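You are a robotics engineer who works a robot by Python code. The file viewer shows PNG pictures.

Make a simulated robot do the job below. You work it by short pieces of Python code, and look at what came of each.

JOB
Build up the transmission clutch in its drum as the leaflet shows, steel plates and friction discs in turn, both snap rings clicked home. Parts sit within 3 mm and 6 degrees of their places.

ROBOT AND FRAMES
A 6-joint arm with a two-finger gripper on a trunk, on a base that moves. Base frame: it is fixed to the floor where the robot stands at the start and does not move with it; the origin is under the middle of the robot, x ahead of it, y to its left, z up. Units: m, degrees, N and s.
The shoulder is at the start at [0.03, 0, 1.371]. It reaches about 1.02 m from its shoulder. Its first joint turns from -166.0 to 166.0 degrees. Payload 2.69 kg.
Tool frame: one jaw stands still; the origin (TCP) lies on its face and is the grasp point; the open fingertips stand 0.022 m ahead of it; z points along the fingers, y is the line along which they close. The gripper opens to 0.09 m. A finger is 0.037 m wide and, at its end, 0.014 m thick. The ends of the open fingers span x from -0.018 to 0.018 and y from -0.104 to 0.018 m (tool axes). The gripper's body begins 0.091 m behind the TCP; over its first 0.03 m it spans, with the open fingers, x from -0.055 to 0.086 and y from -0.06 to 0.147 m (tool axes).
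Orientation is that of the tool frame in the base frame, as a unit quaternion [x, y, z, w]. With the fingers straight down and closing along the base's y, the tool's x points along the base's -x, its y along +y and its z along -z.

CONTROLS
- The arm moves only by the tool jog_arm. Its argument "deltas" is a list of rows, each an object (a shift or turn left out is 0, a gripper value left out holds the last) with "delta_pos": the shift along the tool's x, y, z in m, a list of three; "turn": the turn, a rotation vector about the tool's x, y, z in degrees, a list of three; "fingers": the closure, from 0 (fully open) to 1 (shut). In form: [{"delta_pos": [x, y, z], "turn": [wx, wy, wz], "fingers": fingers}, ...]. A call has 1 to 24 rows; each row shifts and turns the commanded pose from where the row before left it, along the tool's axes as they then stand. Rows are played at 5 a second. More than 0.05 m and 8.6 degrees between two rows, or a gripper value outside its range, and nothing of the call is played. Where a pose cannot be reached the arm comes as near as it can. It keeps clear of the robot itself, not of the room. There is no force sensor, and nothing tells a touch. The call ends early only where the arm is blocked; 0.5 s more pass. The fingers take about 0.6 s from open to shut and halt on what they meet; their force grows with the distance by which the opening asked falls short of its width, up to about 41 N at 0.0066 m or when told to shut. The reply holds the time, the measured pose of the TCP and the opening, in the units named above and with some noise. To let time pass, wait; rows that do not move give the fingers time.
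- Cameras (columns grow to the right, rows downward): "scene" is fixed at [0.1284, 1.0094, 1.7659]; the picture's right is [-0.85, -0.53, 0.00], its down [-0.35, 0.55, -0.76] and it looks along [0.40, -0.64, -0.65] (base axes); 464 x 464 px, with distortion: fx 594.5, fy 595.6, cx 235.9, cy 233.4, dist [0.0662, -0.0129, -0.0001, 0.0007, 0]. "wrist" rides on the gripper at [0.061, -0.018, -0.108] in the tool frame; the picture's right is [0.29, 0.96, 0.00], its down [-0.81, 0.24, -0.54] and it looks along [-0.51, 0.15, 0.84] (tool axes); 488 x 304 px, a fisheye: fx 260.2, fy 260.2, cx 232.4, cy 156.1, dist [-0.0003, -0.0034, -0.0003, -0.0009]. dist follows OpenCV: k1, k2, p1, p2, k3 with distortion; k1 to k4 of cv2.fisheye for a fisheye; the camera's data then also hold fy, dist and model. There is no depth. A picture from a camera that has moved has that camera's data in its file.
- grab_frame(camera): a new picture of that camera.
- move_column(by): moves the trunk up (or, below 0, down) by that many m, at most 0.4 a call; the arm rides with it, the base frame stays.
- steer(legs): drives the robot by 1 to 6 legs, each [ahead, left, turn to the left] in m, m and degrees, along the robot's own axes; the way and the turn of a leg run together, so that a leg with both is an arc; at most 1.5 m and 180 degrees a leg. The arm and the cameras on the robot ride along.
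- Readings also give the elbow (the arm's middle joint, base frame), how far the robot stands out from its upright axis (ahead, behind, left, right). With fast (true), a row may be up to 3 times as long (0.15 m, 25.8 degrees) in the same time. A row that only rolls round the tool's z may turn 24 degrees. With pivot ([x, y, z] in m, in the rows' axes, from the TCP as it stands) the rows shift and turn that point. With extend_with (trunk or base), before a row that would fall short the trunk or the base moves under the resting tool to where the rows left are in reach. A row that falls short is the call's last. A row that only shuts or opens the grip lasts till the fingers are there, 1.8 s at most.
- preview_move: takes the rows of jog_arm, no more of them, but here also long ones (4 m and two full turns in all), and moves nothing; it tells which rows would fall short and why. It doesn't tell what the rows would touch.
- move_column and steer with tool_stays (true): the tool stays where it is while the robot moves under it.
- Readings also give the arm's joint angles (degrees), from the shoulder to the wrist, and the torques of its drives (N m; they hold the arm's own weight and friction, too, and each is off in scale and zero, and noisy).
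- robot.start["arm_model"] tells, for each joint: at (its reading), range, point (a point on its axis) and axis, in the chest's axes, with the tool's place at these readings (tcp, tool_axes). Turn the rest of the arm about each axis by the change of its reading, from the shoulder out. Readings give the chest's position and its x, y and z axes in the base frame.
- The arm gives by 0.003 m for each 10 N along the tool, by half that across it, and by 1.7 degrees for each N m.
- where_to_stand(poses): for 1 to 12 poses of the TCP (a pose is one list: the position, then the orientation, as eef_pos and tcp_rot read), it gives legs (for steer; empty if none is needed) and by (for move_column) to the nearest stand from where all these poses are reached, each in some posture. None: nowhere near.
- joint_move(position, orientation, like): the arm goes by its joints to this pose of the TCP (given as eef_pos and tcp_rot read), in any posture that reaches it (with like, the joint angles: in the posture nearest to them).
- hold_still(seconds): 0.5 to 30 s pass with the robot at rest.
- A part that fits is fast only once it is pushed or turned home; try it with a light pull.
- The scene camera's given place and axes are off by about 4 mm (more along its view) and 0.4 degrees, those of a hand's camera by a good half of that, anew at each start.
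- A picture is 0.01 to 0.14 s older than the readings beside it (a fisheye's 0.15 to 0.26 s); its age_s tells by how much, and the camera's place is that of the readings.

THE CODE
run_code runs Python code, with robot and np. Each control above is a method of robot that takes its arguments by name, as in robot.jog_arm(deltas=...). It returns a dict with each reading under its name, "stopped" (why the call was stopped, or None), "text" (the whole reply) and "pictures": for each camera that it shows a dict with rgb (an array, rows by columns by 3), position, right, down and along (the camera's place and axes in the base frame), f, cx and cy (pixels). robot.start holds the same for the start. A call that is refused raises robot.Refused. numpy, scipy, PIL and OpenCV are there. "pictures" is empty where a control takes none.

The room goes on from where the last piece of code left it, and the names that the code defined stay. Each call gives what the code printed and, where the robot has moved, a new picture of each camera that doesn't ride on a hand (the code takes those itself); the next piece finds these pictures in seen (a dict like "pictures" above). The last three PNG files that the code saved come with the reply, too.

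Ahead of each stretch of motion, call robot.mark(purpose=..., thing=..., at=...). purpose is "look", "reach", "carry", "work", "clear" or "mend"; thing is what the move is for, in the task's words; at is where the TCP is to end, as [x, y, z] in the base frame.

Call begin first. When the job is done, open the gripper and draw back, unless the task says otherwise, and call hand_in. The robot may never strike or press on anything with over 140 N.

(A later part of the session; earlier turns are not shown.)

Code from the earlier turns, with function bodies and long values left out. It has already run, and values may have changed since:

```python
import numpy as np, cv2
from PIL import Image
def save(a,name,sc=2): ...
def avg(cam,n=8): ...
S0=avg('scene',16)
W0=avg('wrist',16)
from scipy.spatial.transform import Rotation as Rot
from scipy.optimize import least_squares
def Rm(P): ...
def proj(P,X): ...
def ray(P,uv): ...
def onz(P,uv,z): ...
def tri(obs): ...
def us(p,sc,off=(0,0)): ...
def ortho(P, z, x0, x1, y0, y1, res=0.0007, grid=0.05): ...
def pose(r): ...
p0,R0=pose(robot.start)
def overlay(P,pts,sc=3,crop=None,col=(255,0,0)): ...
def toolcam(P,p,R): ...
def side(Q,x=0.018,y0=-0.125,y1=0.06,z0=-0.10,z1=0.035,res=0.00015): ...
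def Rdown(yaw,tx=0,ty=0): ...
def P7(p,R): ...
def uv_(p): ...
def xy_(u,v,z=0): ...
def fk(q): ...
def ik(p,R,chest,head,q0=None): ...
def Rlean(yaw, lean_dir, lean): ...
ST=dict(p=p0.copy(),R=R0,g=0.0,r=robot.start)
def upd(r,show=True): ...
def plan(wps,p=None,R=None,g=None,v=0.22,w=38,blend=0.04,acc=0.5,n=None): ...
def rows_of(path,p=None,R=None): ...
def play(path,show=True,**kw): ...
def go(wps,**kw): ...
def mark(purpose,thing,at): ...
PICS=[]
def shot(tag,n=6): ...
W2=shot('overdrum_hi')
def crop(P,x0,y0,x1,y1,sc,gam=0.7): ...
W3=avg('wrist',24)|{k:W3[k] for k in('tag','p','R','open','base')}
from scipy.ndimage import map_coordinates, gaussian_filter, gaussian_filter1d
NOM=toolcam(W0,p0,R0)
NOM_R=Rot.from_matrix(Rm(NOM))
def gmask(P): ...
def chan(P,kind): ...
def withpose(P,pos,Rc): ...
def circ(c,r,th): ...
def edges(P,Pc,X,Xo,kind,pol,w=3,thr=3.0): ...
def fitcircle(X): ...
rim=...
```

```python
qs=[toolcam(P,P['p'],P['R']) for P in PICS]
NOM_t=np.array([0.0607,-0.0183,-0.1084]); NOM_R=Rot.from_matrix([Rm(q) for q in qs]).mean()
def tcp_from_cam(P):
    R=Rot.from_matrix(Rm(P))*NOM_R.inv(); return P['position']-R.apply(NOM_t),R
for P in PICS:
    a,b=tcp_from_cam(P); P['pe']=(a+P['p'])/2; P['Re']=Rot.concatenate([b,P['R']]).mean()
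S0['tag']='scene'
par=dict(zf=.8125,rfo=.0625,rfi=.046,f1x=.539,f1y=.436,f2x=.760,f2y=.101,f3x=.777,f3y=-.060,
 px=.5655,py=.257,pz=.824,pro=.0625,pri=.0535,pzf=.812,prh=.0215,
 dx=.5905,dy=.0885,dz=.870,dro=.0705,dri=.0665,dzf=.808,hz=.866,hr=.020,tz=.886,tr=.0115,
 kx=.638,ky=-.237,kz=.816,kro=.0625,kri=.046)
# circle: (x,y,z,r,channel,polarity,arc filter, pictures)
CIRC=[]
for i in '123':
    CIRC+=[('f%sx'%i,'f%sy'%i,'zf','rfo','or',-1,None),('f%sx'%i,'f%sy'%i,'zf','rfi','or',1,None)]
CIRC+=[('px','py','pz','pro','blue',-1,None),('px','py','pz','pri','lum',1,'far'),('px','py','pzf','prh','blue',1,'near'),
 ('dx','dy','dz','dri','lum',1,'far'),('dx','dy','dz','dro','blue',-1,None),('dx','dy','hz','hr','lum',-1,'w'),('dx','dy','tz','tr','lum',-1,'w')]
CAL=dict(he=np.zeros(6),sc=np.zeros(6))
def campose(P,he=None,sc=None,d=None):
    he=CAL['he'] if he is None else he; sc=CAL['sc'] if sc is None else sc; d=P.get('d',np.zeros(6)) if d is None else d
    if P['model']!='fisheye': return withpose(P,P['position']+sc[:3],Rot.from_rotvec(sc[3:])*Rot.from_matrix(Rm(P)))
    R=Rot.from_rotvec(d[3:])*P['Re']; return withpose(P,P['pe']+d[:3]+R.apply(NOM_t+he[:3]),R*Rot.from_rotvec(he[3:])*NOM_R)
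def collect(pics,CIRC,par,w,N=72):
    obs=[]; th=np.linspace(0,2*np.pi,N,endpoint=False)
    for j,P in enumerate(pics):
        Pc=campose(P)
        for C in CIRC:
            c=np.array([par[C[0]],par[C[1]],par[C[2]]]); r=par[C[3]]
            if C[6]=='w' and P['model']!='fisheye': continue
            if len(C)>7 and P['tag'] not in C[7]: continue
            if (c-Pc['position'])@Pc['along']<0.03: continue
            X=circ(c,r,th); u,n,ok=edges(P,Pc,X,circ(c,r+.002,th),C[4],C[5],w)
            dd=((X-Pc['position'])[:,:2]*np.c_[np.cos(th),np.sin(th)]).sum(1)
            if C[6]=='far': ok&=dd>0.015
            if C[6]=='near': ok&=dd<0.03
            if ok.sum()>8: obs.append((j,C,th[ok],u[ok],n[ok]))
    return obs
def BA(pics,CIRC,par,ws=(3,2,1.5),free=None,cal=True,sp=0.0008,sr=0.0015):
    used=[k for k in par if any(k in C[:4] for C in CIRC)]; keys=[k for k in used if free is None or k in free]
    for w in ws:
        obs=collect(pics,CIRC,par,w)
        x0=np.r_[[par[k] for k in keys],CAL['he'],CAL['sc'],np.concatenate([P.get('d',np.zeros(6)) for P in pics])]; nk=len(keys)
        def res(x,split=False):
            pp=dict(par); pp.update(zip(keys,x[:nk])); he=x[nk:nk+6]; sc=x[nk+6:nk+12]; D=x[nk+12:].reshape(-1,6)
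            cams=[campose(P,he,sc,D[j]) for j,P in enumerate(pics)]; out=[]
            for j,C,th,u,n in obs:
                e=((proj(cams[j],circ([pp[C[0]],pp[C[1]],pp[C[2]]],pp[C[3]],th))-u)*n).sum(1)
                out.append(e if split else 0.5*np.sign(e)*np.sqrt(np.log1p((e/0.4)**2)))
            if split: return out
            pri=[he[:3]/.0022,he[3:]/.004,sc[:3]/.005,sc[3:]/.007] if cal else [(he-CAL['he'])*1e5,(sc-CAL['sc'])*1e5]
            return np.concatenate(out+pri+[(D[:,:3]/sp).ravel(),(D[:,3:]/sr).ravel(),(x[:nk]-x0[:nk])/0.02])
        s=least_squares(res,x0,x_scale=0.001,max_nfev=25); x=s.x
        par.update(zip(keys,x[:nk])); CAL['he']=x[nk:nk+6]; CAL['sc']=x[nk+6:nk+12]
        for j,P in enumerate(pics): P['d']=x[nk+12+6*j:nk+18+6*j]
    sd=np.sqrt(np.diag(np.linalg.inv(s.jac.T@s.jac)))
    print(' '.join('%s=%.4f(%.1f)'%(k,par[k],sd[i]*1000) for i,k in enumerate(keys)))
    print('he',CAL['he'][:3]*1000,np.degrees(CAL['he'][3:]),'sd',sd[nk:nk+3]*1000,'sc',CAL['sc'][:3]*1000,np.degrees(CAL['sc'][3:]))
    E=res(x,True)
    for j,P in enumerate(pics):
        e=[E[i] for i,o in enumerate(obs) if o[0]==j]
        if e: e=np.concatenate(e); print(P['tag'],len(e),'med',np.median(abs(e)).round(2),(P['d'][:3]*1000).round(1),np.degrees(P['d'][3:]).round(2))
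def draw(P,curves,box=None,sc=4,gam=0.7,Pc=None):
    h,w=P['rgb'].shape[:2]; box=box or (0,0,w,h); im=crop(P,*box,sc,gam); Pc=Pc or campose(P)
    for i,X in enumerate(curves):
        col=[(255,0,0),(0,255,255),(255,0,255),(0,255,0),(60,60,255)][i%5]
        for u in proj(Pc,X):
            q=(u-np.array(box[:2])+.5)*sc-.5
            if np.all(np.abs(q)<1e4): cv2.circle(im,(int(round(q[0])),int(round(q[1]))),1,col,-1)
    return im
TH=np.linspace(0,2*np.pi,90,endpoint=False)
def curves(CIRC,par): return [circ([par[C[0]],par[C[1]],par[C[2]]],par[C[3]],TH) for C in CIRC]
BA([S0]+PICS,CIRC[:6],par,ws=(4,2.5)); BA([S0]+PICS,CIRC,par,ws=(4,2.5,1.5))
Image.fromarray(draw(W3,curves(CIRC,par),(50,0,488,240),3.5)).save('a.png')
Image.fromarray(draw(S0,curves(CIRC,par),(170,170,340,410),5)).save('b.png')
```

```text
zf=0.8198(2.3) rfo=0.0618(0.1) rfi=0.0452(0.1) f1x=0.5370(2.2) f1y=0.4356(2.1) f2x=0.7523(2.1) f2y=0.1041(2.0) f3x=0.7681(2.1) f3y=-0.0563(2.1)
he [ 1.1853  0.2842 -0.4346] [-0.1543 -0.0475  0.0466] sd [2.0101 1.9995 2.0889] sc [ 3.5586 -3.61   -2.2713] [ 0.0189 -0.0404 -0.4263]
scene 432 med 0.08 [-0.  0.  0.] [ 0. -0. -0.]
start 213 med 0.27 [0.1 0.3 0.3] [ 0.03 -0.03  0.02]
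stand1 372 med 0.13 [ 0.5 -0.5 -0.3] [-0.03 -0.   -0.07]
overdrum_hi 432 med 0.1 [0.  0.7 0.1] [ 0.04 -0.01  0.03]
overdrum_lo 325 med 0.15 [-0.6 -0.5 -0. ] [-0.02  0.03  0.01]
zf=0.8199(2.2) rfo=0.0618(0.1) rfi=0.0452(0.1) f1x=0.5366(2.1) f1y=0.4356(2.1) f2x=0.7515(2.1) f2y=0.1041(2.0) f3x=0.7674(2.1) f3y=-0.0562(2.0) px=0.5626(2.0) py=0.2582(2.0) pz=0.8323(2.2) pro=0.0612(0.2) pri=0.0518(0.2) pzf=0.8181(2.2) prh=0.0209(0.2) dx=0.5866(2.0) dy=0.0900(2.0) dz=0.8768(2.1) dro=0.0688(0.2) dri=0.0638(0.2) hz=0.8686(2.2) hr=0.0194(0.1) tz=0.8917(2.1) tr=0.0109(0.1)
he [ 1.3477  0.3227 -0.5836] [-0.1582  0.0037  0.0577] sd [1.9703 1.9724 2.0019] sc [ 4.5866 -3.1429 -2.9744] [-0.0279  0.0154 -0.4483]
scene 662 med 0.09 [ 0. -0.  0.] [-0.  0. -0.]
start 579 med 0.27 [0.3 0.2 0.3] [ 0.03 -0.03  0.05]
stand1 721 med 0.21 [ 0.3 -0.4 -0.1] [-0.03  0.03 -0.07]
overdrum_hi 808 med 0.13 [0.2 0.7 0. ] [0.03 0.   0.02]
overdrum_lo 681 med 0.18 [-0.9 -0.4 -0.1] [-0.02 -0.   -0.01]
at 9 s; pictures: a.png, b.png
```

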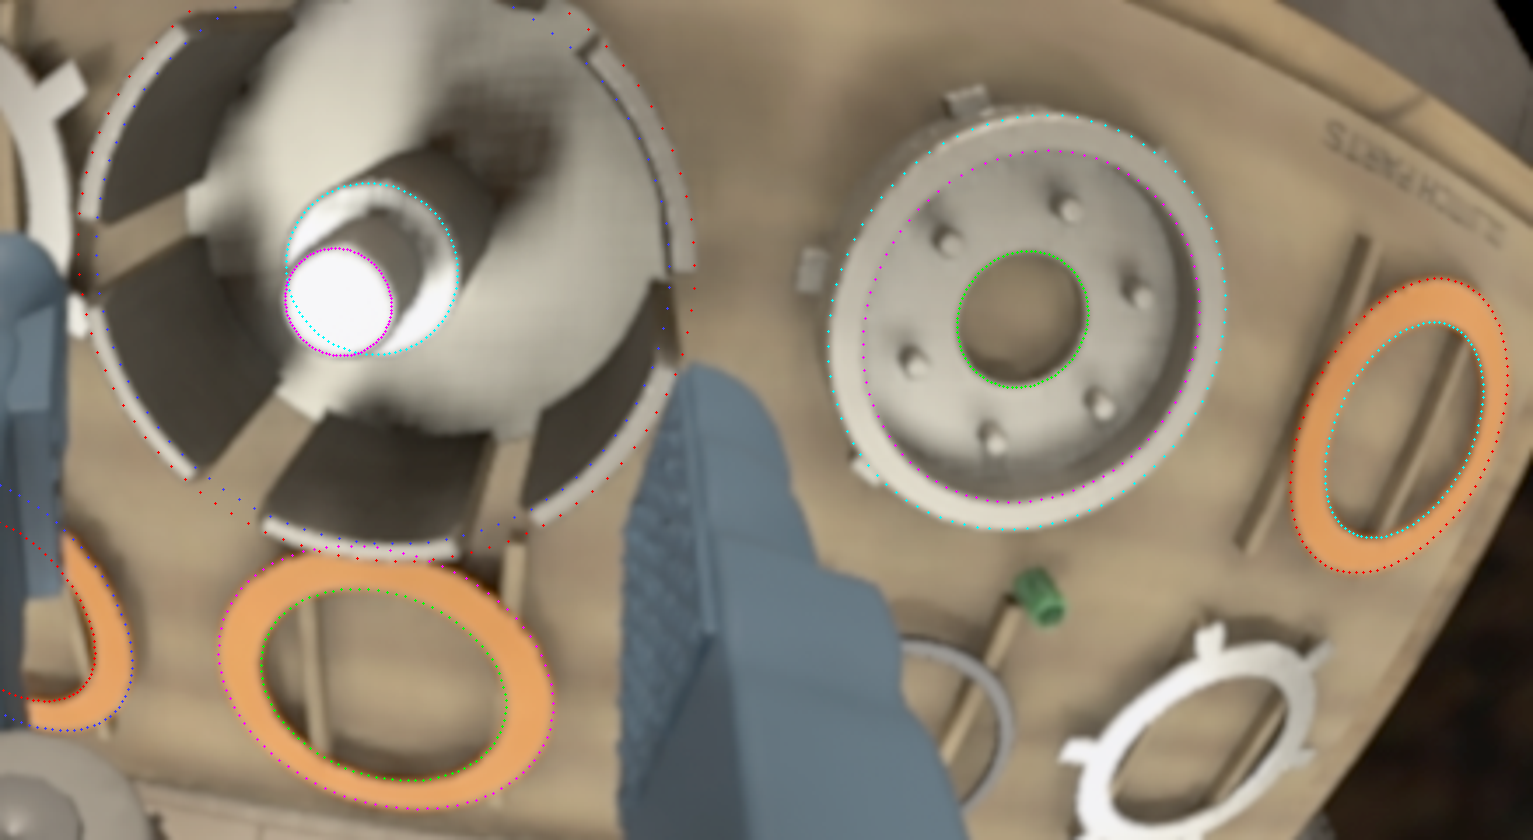

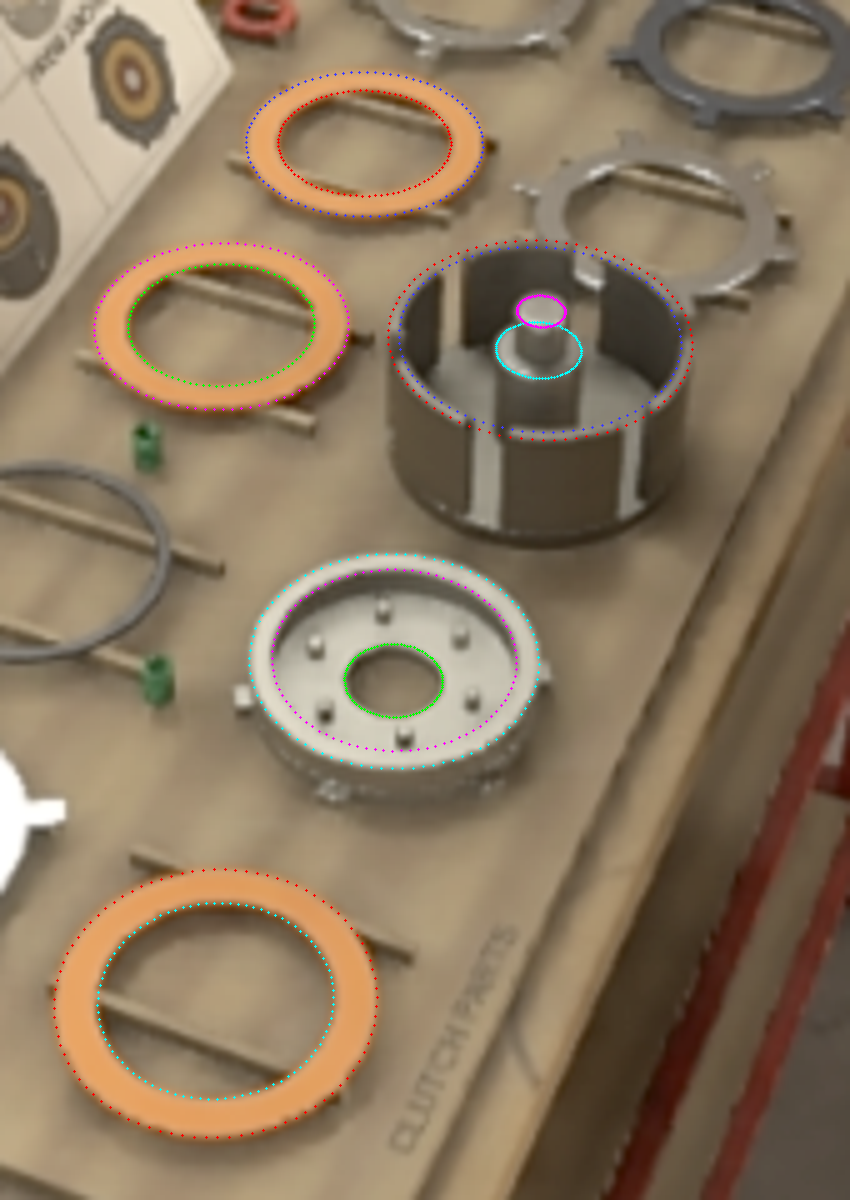

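```python
Sc=campose(S0); C3=campose(W3); C2=campose(W2)
A=lambda p:us(p,7,(60,0)); B=lambda p:us(p,7,(265,15)); Z=lambda p:us(p,8,(195,195))
def polar(X,c): X=np.atleast_2d(X); d=X[:,:2]-np.array(c[:2]); return np.c_[np.hypot(*d.T)*1000,np.degrees(np.arctan2(d[:,1],d[:,0]))].round(1)
dc=[par['dx'],par['dy']]; pc=[par['px'],par['py']]
print('wall ends',polar(onz(C3,[A(a) for a in[(295,60),(108,436),(120,613),(315,953),(456,1047),(847,1098),(998,1038),(1266,730),(1297,545),(1118,98)]],par['dz']),dc))
for z in(0.808,0.811,0.814): print('floor',z,polar(onz(C3,[A(a) for a in[(340,360),(340,470),(495,745),(585,822),(915,868),(1012,825),(1232,560),(1083,103),(303,378),(305,465),(482,785),(565,843)]],z),dc).T)
pinsW=[(635,318),(778,490),(703,712),(487,785),(328,628),(395,385)]
pinsS=[(446,975),(321,935),(304,828),(413,772),(537,815),(555,915)]
for a,b in zip(pinsW,pinsS):
    X,e=tri([(C3,B(a)),(Sc,Z(b))]); print('pin',X,polar(X,pc),e)
for a,b in (((115,437),(671,872)),((428,95),(587,1052)),((818,197),(332,1060))):
    X,e=tri([(C3,B(a)),(Sc,Z(b))]); print('lug',X,polar(X,pc),e)
print('lug corners',polar(onz(C3,[B(a) for a in[(103,395),(88,478),(388,82),(462,66),(198,825),(248,866)]],0.815),pc))
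X,e=tri([(C3,B((598,1122))),(Sc,Z((52,862)))]); print('spring top',X,e)
Image.fromarray(np.hstack([ortho(C2,0.805,0.40,0.62,0.30,0.58,0.0004),ortho(Sc,0.805,0.40,0.62,0.30,0.58,0.0004)])).save('a.png')
# board height by matching the printed words
def ncc(a,b):
    a=a.mean(2); b=b.mean(2); a=a-gaussian_filter(a,8); b=b-gaussian_filter(b,8); return (a*b).sum()/np.sqrt((a*a).sum()*(b*b).sum())
for z in np.arange(0.798,0.814,0.001):
    o=[ortho(c,z,0.44,0.475,0.33,0.47,0.0007,0) for c in(C2,C3,Sc)]; print(round(z,3),round(ncc(o[0],o[2]),2),round(ncc(o[1],o[2]),2),round(ncc(o[0],o[1]),2))
```

```text
wall ends [[  66.5 -133.1]
 [  66.   -91.5]
 [  65.7  -73.2]
 [  66.6  -31.2]
 [  66.8  -13.1]
 [  67.1   29.8]
 [  66.4   47.2]
 [  66.8   89.3]
 [  66.6  106.8]
 [  66.8  149.1]]
floor 0.808 [[ 68.4  69.   68.1  70.   69.4  67.5  64.4  60.   74.4  74.8  74.9  75. ]
 [-86.9 -72.9 -31.2 -15.9  27.9  41.8  88.  152.8 -84.3 -74.1 -29.3 -17. ]]
floor 0.811 [[ 67.   67.5  66.3  68.3  68.1  66.5  64.1  60.1  72.9  73.2  73.1  73.2]
 [-87.5 -73.4 -31.2 -15.7  28.6  42.5  88.7 152.7 -84.8 -74.5 -29.2 -16.8]]
floor 0.814 [[ 65.7  65.9  64.6  66.6  66.8  65.4  63.8  60.3  71.4  71.6  71.3  71.5]
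 [-88.2 -74.  -31.2 -15.4  29.3  43.3  89.4 152.6 -85.4 -75.  -29.2 -16.6]]
pin [0.5384 0.2694 0.8039] [[ 26.6 155.2]] [array([-0.49, 10.32]), array([4.98, 1.55])]
pin [0.5569 0.2929 0.8267] [[35.1 99.4]] [array([-1.47, 16.12]), array([7.48, 2.97])]
pin [0.5798 0.2806 0.8465] [[28.2 52.6]] [array([-1.25,  8.17]), array([3.37, 1.85])]
pin [0.5828 0.2476 0.8486] [[ 22.7 -27.8]] [array([ 1.73, -8.97]), array([-3.32, -2.14])]
pin [0.5667 0.2247 0.8262] [[ 33.7 -83.1]] [array([  3.  , -18.11]), array([-7.07, -3.98])]
pin [0.5455 0.2334 0.798 ] [[  30.2 -124.6]] [array([ 0.56, -6.98]), array([-3.18, -1.21])]
lug [0.55   0.1946 0.7891] [[  64.8 -101.3]] [array([  3.08, -24.96]), array([-10.86,  -5.02])]
lug [0.5148 0.2399 0.7611] [[  51.2 -159. ]] [array([0.15, 5.85]), array([3.12, 0.61])]
lug [0.5278 0.3021 0.803 ] [[ 56.  128.4]] [array([-0.12, 30.13]), array([15.71,  3.46])]
lug corners [[  67.8  -86.9]
 [  67.4  -76.8]
 [  68.8 -137.7]
 [  68.3 -146.7]
 [  67.7  -26.5]
 [  67.7  -17. ]]
spring top [0.6471 0.3117 0.8292] [array([-0.08,  0.3 ]), array([0.13, 0.12])]
0.798 0.46 0.27 0.79
0.799 0.52 0.34 0.81
0.8 0.57 0.4 0.83
0.801 0.62 0.46 0.84
0.802 0.66 0.51 0.86
0.803 0.69 0.56 0.87
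0.804 0.72 0.6 0.89
0.805 0.74 0.61 0.9
0.806 0.75 0.63 0.91
0.807 0.76 0.65 0.91
0.808 0.74 0.66 0.91
0.809 0.7 0.62 0.91
0.81 0.64 0.51 0.91
0.811 0.55 0.37 0.9
0.812 0.46 0.24 0.86
0.813 0.37 0.13 0.8
at 9 s; pictures: a.png
```

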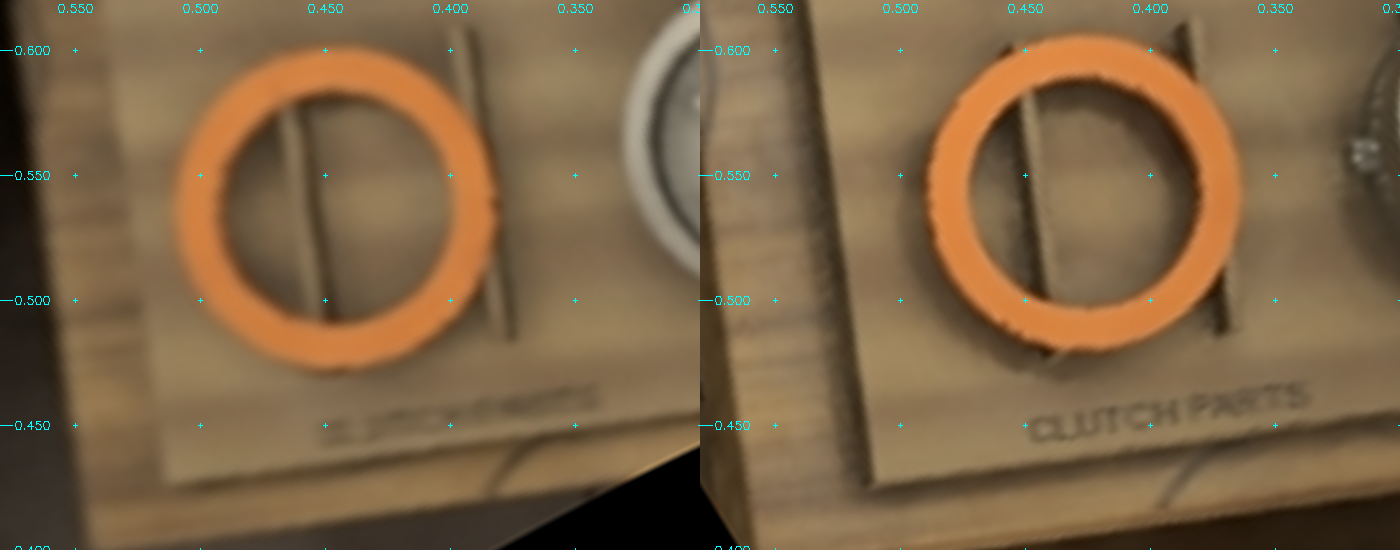

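```python
pinsS=pinsS[-1:]+pinsS[:-1]
for k in (1,2):
  for a,b in zip(pinsW,np.roll([(446,975),(321,935),(304,828),(413,772),(537,815),(555,915)],-k if k==1 else 1,0)):
    X,e=tri([(C3,B(a)),(Sc,Z(b))])
    if np.abs(e).max()<3: print('pin',X,polar(X,pc),e)
ZB=0.808
# exact book-keeping of the commanded pose
ST['cp']=W3['pe']+W3['d'][:3]; ST['cR']=Rot.from_rotvec(W3['d'][3:])*W3['Re']; ERR=[]
def play(path,show=True,**kw):
    rows=rows_of(path,ST['cp'],ST['cR'])
    for i in range(0,len(rows),24):
        r=robot.jog_arm(deltas=rows[i:i+24],**kw)
        if r['stopped']: break
    ST['g']=rows[-1]['fingers']; upd(r,show); ST['cp'],ST['cR']=path[-1][0].copy(),path[-1][1]
    e=(ST['p']-ST['cp'])*1000; er=np.degrees((ST['R']*ST['cR'].inv()).as_rotvec()); ERR.append(np.r_[e,er])
    if show: print('   rows',len(rows),'err mm',e.round(1),'deg',er.round(2))
    if r['stopped']: print('STOPPED',r['text']); ST['cp'],ST['cR']=ST['p'].copy(),ST['R']
    return r
def go(wps,**kw): return play(plan(wps,p=ST['cp'],R=ST['cR'],**kw))
def shot(tag,n=8):
    P=avg('wrist',n); P.update(tag=tag,p=ST['p'].copy(),R=ST['R'],open=ST['r']['opening'],g=ST['g'],cp=ST['cp'].copy(),cR=ST['cR'])
    a,b=tcp_from_cam(P); P['pe']=(a+P['p'])/2; P['Re']=Rot.concatenate([b,P['R']]).mean(); PICS.append(P)
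    print(tag,'read-cmd',((P['pe']-P['cp'])*1000).round(1),np.degrees((P['Re']*P['cR'].inv()).as_rotvec()).round(2)); return P
Rg=Rdown(8.1); tgt=np.array([par['px'],par['py'],0.888])+Rg.apply([0,0.032,0])
mark('reach','piston',tgt-[0,0,.045])
go([(tgt+[0,-0.02,0.05],Rg,0.28),(tgt,Rg,0.28)],v=0.18)
W4=shot('prepiston',12)
def toolview(P): 
    return withpose(P,NOM_t+CAL['he'][:3],Rot.from_rotvec(CAL['he'][3:])*NOM_R)
Image.fromarray(crop(W4,0,0,488,304,3)).save('a.png'); Image.fromarray(side(toolview(W4),0.017)).save('b.png')
S1=avg('scene',8); S1['tag']='scene1'
T=np.array([[x,y,z] for x in(-.0185,.0185) for y in(0,.015) for z in(0.022,)])
Image.fromarray(draw(S1,[W4['pe']+W4['Re'].apply(T)],(190,200,310,340),8)).save('c.png')
```

```text
pin [0.5663 0.2635 0.8659] [[ 6.4 55.1]] [array([ 0.18, -1.1 ]), array([-0.41, -0.23])]
pin [0.5273 0.254  0.8243] [[  35.6 -173.2]] [array([ 0.03, -0.46]), array([-0.2 , -0.06])]
pin [0.5409 0.2871 0.8246] [[ 36.2 127. ]] [array([ 0.03, -0.25]), array([-0.12, -0.05])]
pin [0.5761 0.2925 0.8247] [[36.8 68.5]] [array([ 0.09, -0.55]), array([-0.25, -0.14])]
pin [0.5989 0.2634 0.8258] [[36.7  8.1]] [array([ 0.01, -0.08]), array([-0.03, -0.02])]
pin [0.5849 0.2298 0.8251] [[ 36.1 -51.9]] [array([-0.  ,  0.01]), array([0., 0.])]
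pin [0.5493 0.2251 0.824 ] [[  35.7 -111.9]] [array([ 0.03, -0.48]), array([-0.2 , -0.07])]
t 11.0 p [0.5588 0.2901 0.8877] ypr [0.02 0.23 7.91] open 0.0648 stop None
   q [-47.9, 44.1, 0.0, 99.3, 0.3, 36.6, 47.7] tau [0.28, -26.16, -0.18, -6.74, 0.24, -0.2, -0.04]
   rows 7 err mm [ 0.7  0.2 -0.3] deg [-0.02  0.23 -0.19]
prepiston read-cmd [ 0.4  0.  -0.7] [ 0.07  0.23 -0.22]
at 11 s; pictures: scene, a.png, b.png, c.png
```

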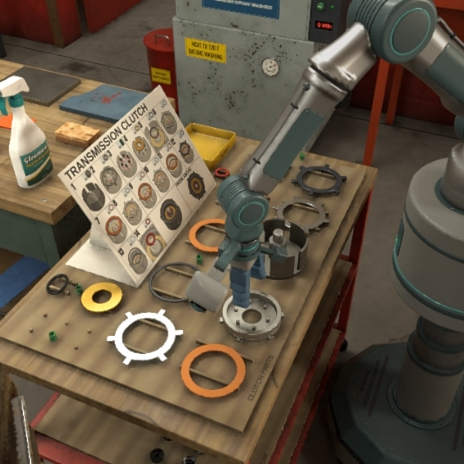

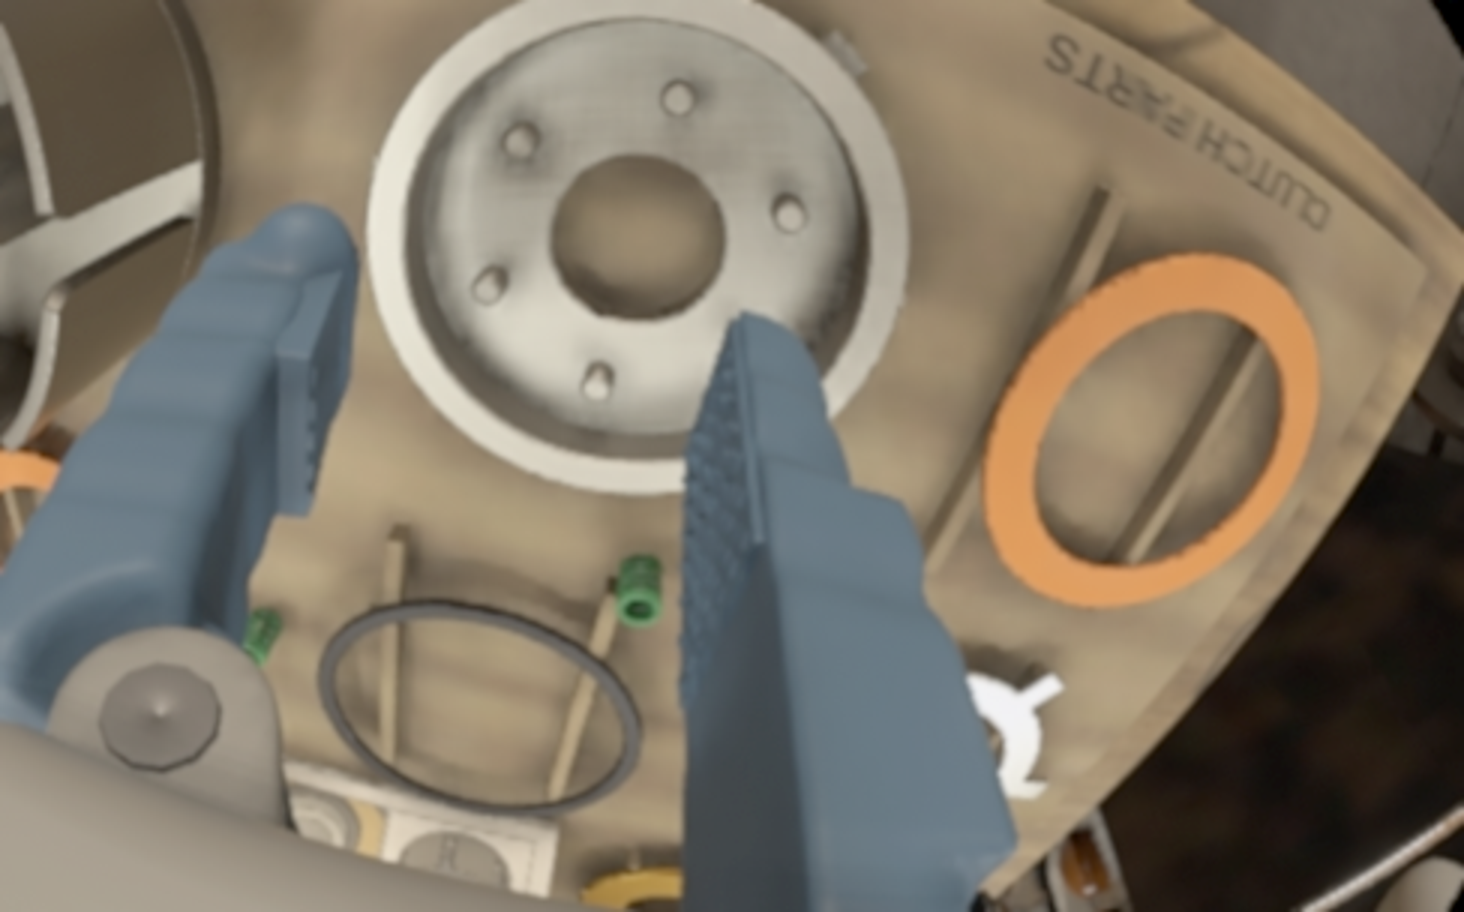

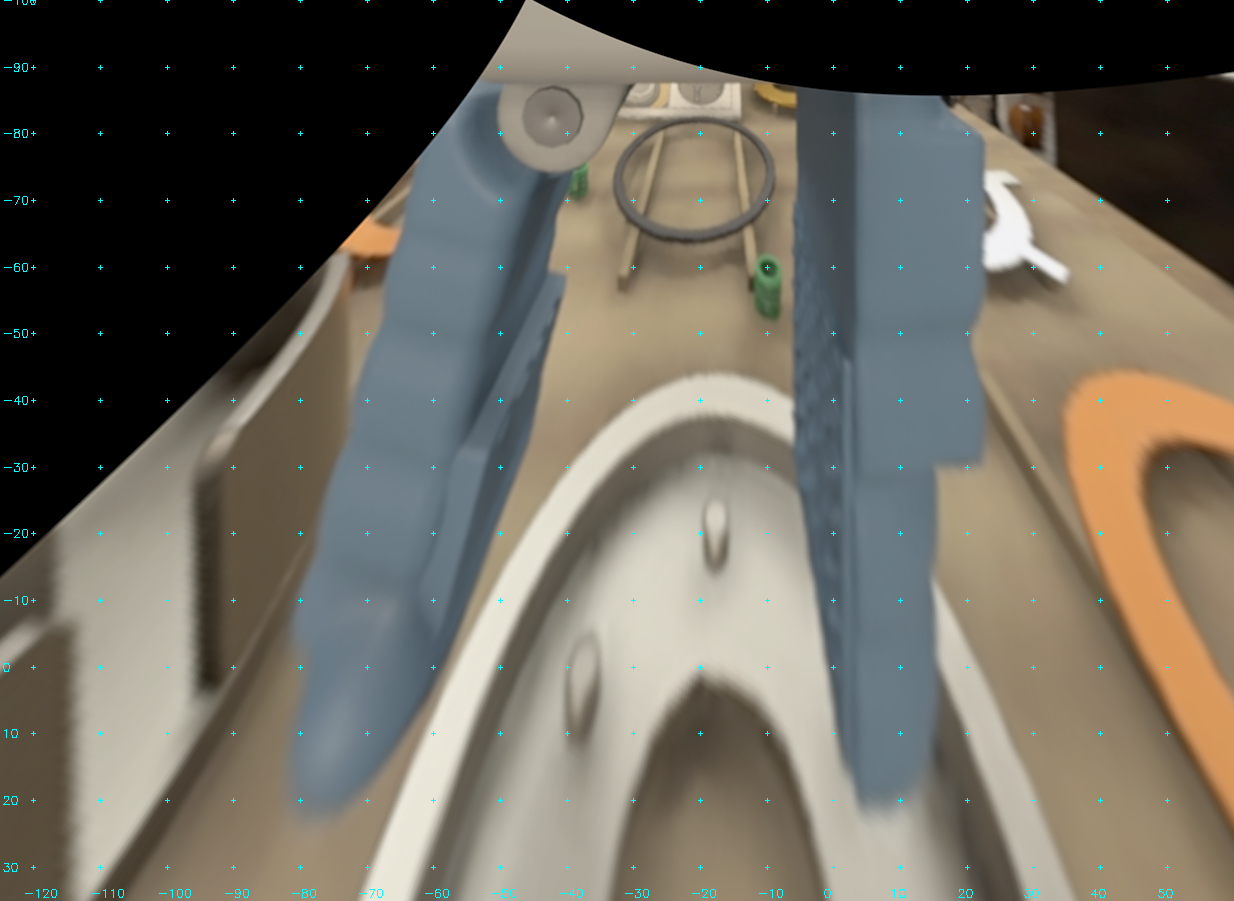

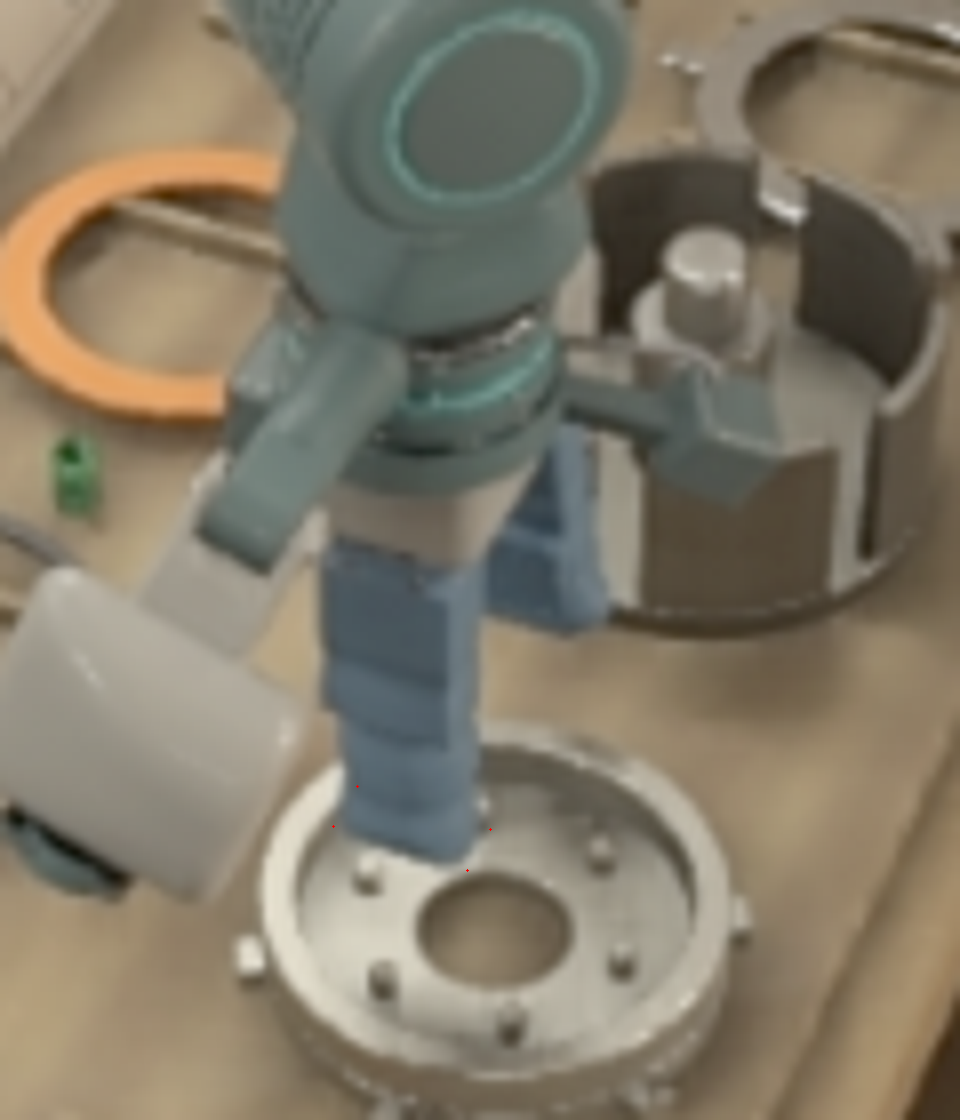

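```python
CIRC[6]=('px','py','pz','pro','blue',-1,None)
BA([S0]+PICS,CIRC,par,ws=(2.5,1.5))
def off_of(P):  # true(model) pose minus commanded pose
    return P['pe']+P['d'][:3]-P['cp']
print('off',off_of(W4)*1000)
```

```text
zf=0.8200(2.1) rfo=0.0617(0.1) rfi=0.0452(0.1) f1x=0.5365(2.0) f1y=0.4356(2.0) f2x=0.7515(2.0) f2y=0.1041(2.0) f3x=0.7673(2.1) f3y=-0.0562(2.0) px=0.5626(2.0) py=0.2582(1.9) pz=0.8324(2.1) pro=0.0612(0.1) pri=0.0518(0.2) pzf=0.8182(2.2) prh=0.0209(0.2) dx=0.5865(2.0) dy=0.0900(1.9) dz=0.8769(2.1) dro=0.0688(0.1) dri=0.0638(0.2) hz=0.8687(2.1) hr=0.0194(0.1) tz=0.8918(2.1) tr=0.0109(0.1)
he [ 1.439   0.3255 -0.5899] [-0.1449 -0.0003  0.0537] sd [1.9127 1.9029 1.9999] sc [ 4.4477 -3.2111 -2.9983] [-0.0271  0.0082 -0.4494]
scene 662 med 0.09 [0. 0. 0.] [ 0. -0. -0.]
start 579 med 0.26 [0.3 0.2 0.3] [ 0.04 -0.03  0.05]
stand1 721 med 0.21 [ 0.3 -0.4 -0. ] [-0.01  0.03 -0.07]
overdrum_hi 809 med 0.13 [0.2 0.8 0.1] [0.04 0.01 0.02]
overdrum_lo 681 med 0.18 [-0.9 -0.4 -0. ] [-0.01 -0.01 -0.01]
prepiston 160 med 0.22 [ 0.  -0.2 -0.3] [-0.05 -0.    0.01]
off [ 0.4545 -0.1559 -1.0078]
at 11 s; pictures: none, as the robot has not moved
```

```python
tg=np.array([par['px'],par['py'],0.8435])+Rg.apply([0,0.0322,0])-np.array([0.0004,-0.0001,-0.0005])
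go([(tg+[0,0,.02],Rg,0.325),(tg,Rg,0.325)],v=0.06,acc=0.2)
W5=shot('inpiston',10)
Image.fromarray(draw(W5,curves(CIRC[6:9],par),sc=3)).save('a.png')
S1=avg('scene',8); Image.fromarray(crop(S1,190,220,310,345,8)).save('c.png')
```

```text
t 12.5 p [0.5577 0.2907 0.853 ] ypr [ 0.33 -0.14  7.91] open 0.0608 stop None
   q [-48.1, 48.0, 0.0, 98.6, 0.2, 33.1, 47.9] tau [0.61, -15.47, -0.23, -3.26, -0.13, -0.88, 0.07]
   rows 6 err mm [0.1 0.5 9. ] deg [ 0.35 -0.09 -0.19]
inpiston read-cmd [-0.7  0.7  8.7] [ 0.34 -0.02 -0.17]
at 13 s; pictures: scene, a.png, c.png
```

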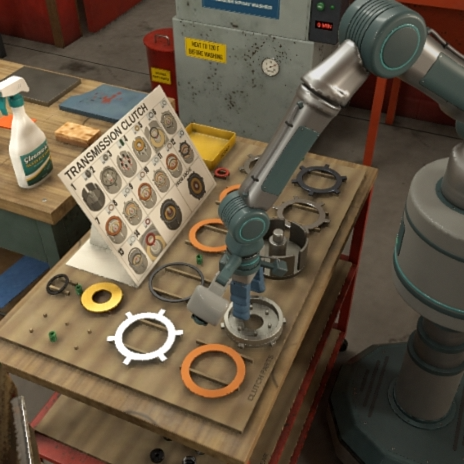

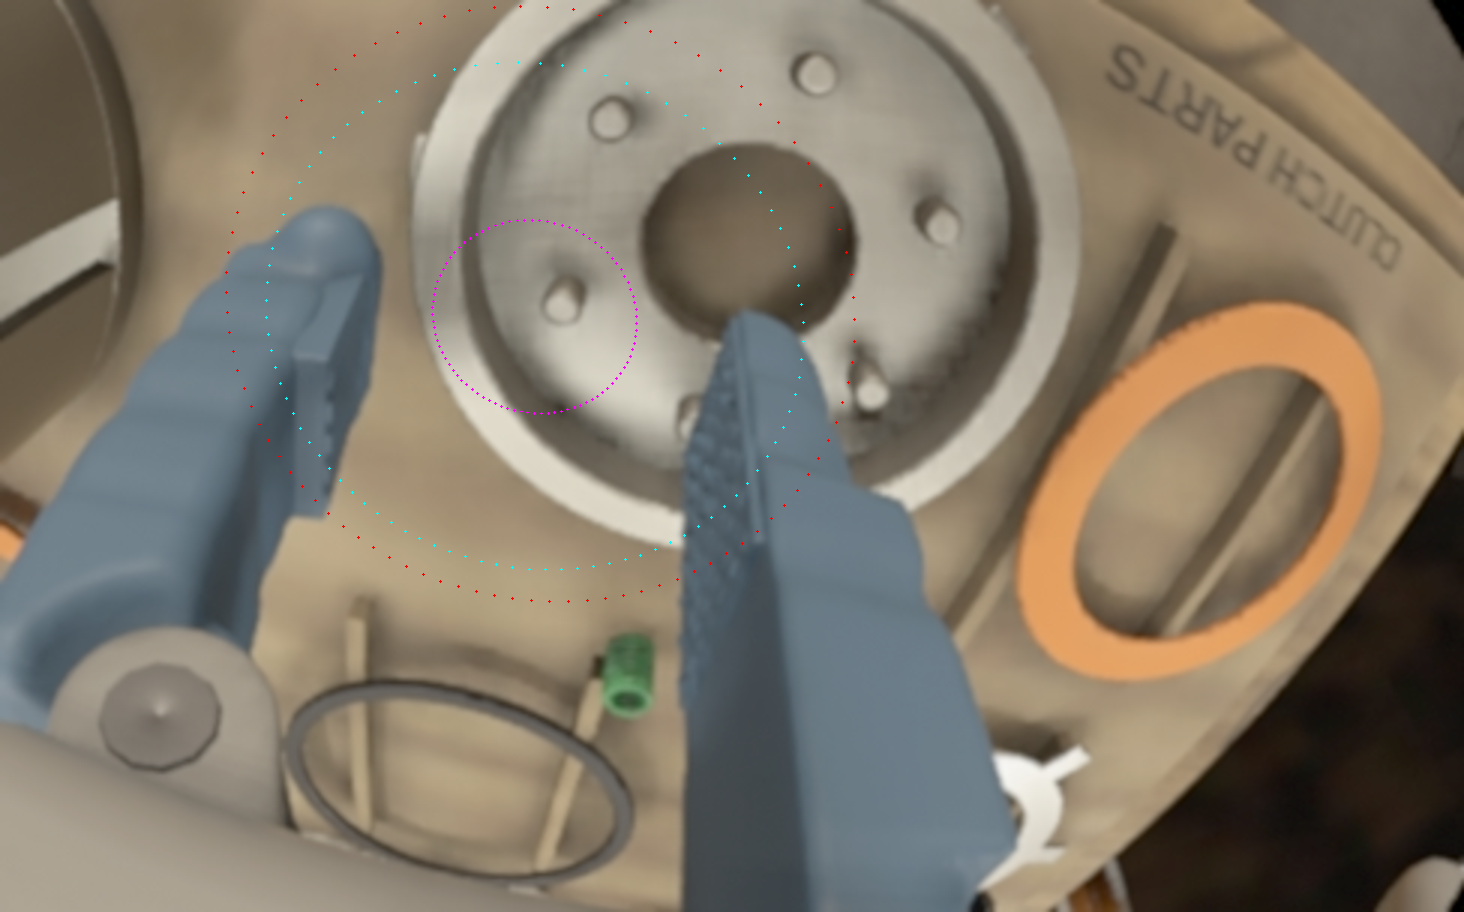

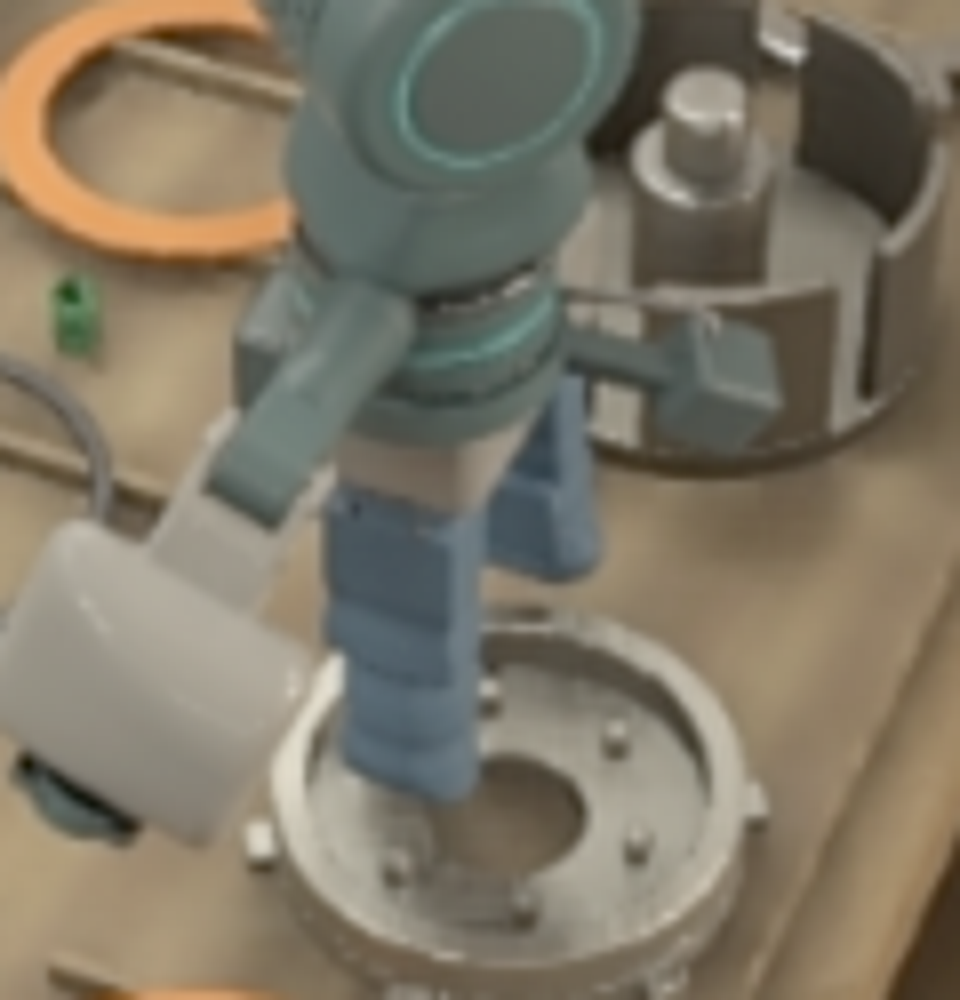

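```python
PICS_old=PICS[:-1]
W5['d']=np.zeros(6); S1['tag']='scene'
def ring3(c,Rr,r,dz,th): return np.asarray(c)+Rr.apply(np.c_[r*np.cos(th),r*np.sin(th),np.full(len(th),dz)])
def fitpart(pics,spec,c,rv=(0,0),ws=(6,3,1.5),tilt=True,zfix=False,N=90,cams=None,quiet=False,thr=3.0):
    """spec: list of (r,dz,channel,polarity,filter). returns centre and tilt rotation vector (rad)"""
    x=np.r_[c,rv].astype(float); th=np.linspace(0,2*np.pi,N,endpoint=False); cams=cams or [campose(P) for P in pics]; xi=x.copy()
    for w in ws:
        obs=[]
        for P,Pc in zip(pics,cams):
            for r,dz,kind,pol,flt in spec:
                Rr=Rot.from_rotvec([x[3],x[4],0]); X=ring3(x[:3],Rr,r,dz,th)
                u,n,ok=edges(P,Pc,X,ring3(x[:3],Rr,r+.002,dz,th),kind,pol,w if P['model']=='fisheye' else max(1.5,w/2.5),thr)
                dd=((X-Pc['position'])[:,:2]*np.c_[np.cos(th),np.sin(th)]).sum(1)
                if flt=='far': ok&=dd>0.01
                if flt=='near': ok&=dd<0.0
                if callable(flt): ok&=flt(th,dd)
                if ok.sum()>3: obs.append((Pc,r,dz,th[ok],u[ok],n[ok]))
        def res(y,raw=False):
            Rr=Rot.from_rotvec([y[3],y[4],0]); e=np.concatenate([((proj(Pc,ring3(y[:3],Rr,r,dz,t))-u)*n).sum(1) for Pc,r,dz,t,u,n in obs])
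            if raw: return e
            s=max(0.4,w/5); return np.r_[np.sign(e)*np.sqrt(np.log1p((e/s)**2)),(y[3:]-xi[3:])*(1 if tilt else 1e5),(y[2]-xi[2])*(1e6 if zfix else 1)]
        x=least_squares(res,x,x_scale=[.001,.001,.001,.02,.02]).x
    e=res(x,True)
    if not quiet: print('fit',x[:3],'tilt deg',np.degrees(x[3:]).round(2),'n',len(e),'med',np.median(abs(e)).round(2),'inl',(abs(e)<.6).sum())
    return x[:3],x[3:]
def pcurves(spec,c,rv): return [ring3(c,Rot.from_rotvec([rv[0],rv[1],0]),s[0],s[1],TH) for s in spec]
PIST=[(.0612,0,'blue',-1,None),(.0518,0,'lum',1,'far'),(.0209,-.0142,'blue',1,None)]
C5=campose(W5); print(onz(C5,us((750,243),3),.8182), onz(Sc,us((510,815),8,(190,220)),.8182))
c,rv=fitpart([W5,S1],PIST,onz(C5,us((750,243),3),.8182)[0]+[0,0,.0142],ws=(8,5,3,1.5))
Image.fromarray(draw(W5,pcurves(PIST,c,rv),sc=3)).save('a.png')
print('piston in tool',W5['Re'].inv().apply(c-W5['pe']))
Image.fromarray(np.hstack([crop(S0,205,265,295,350,9),crop(S1,205,275,295,360,9)])).save('c.png')
Image.fromarray(crop(W4,110,0,320,180,6)).save('b.png')
```

```text
[[0.5307 0.2907 0.8182]] [[0.5311 0.2907 0.8182]]
fit [0.5319 0.2912 0.8325] tilt deg [ 0.06 -0.38] n 383 med 0.24 inl 311
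piston in tool [0.0248 0.0036 0.0202]
at 13 s; pictures: a.png, c.png, b.png
```

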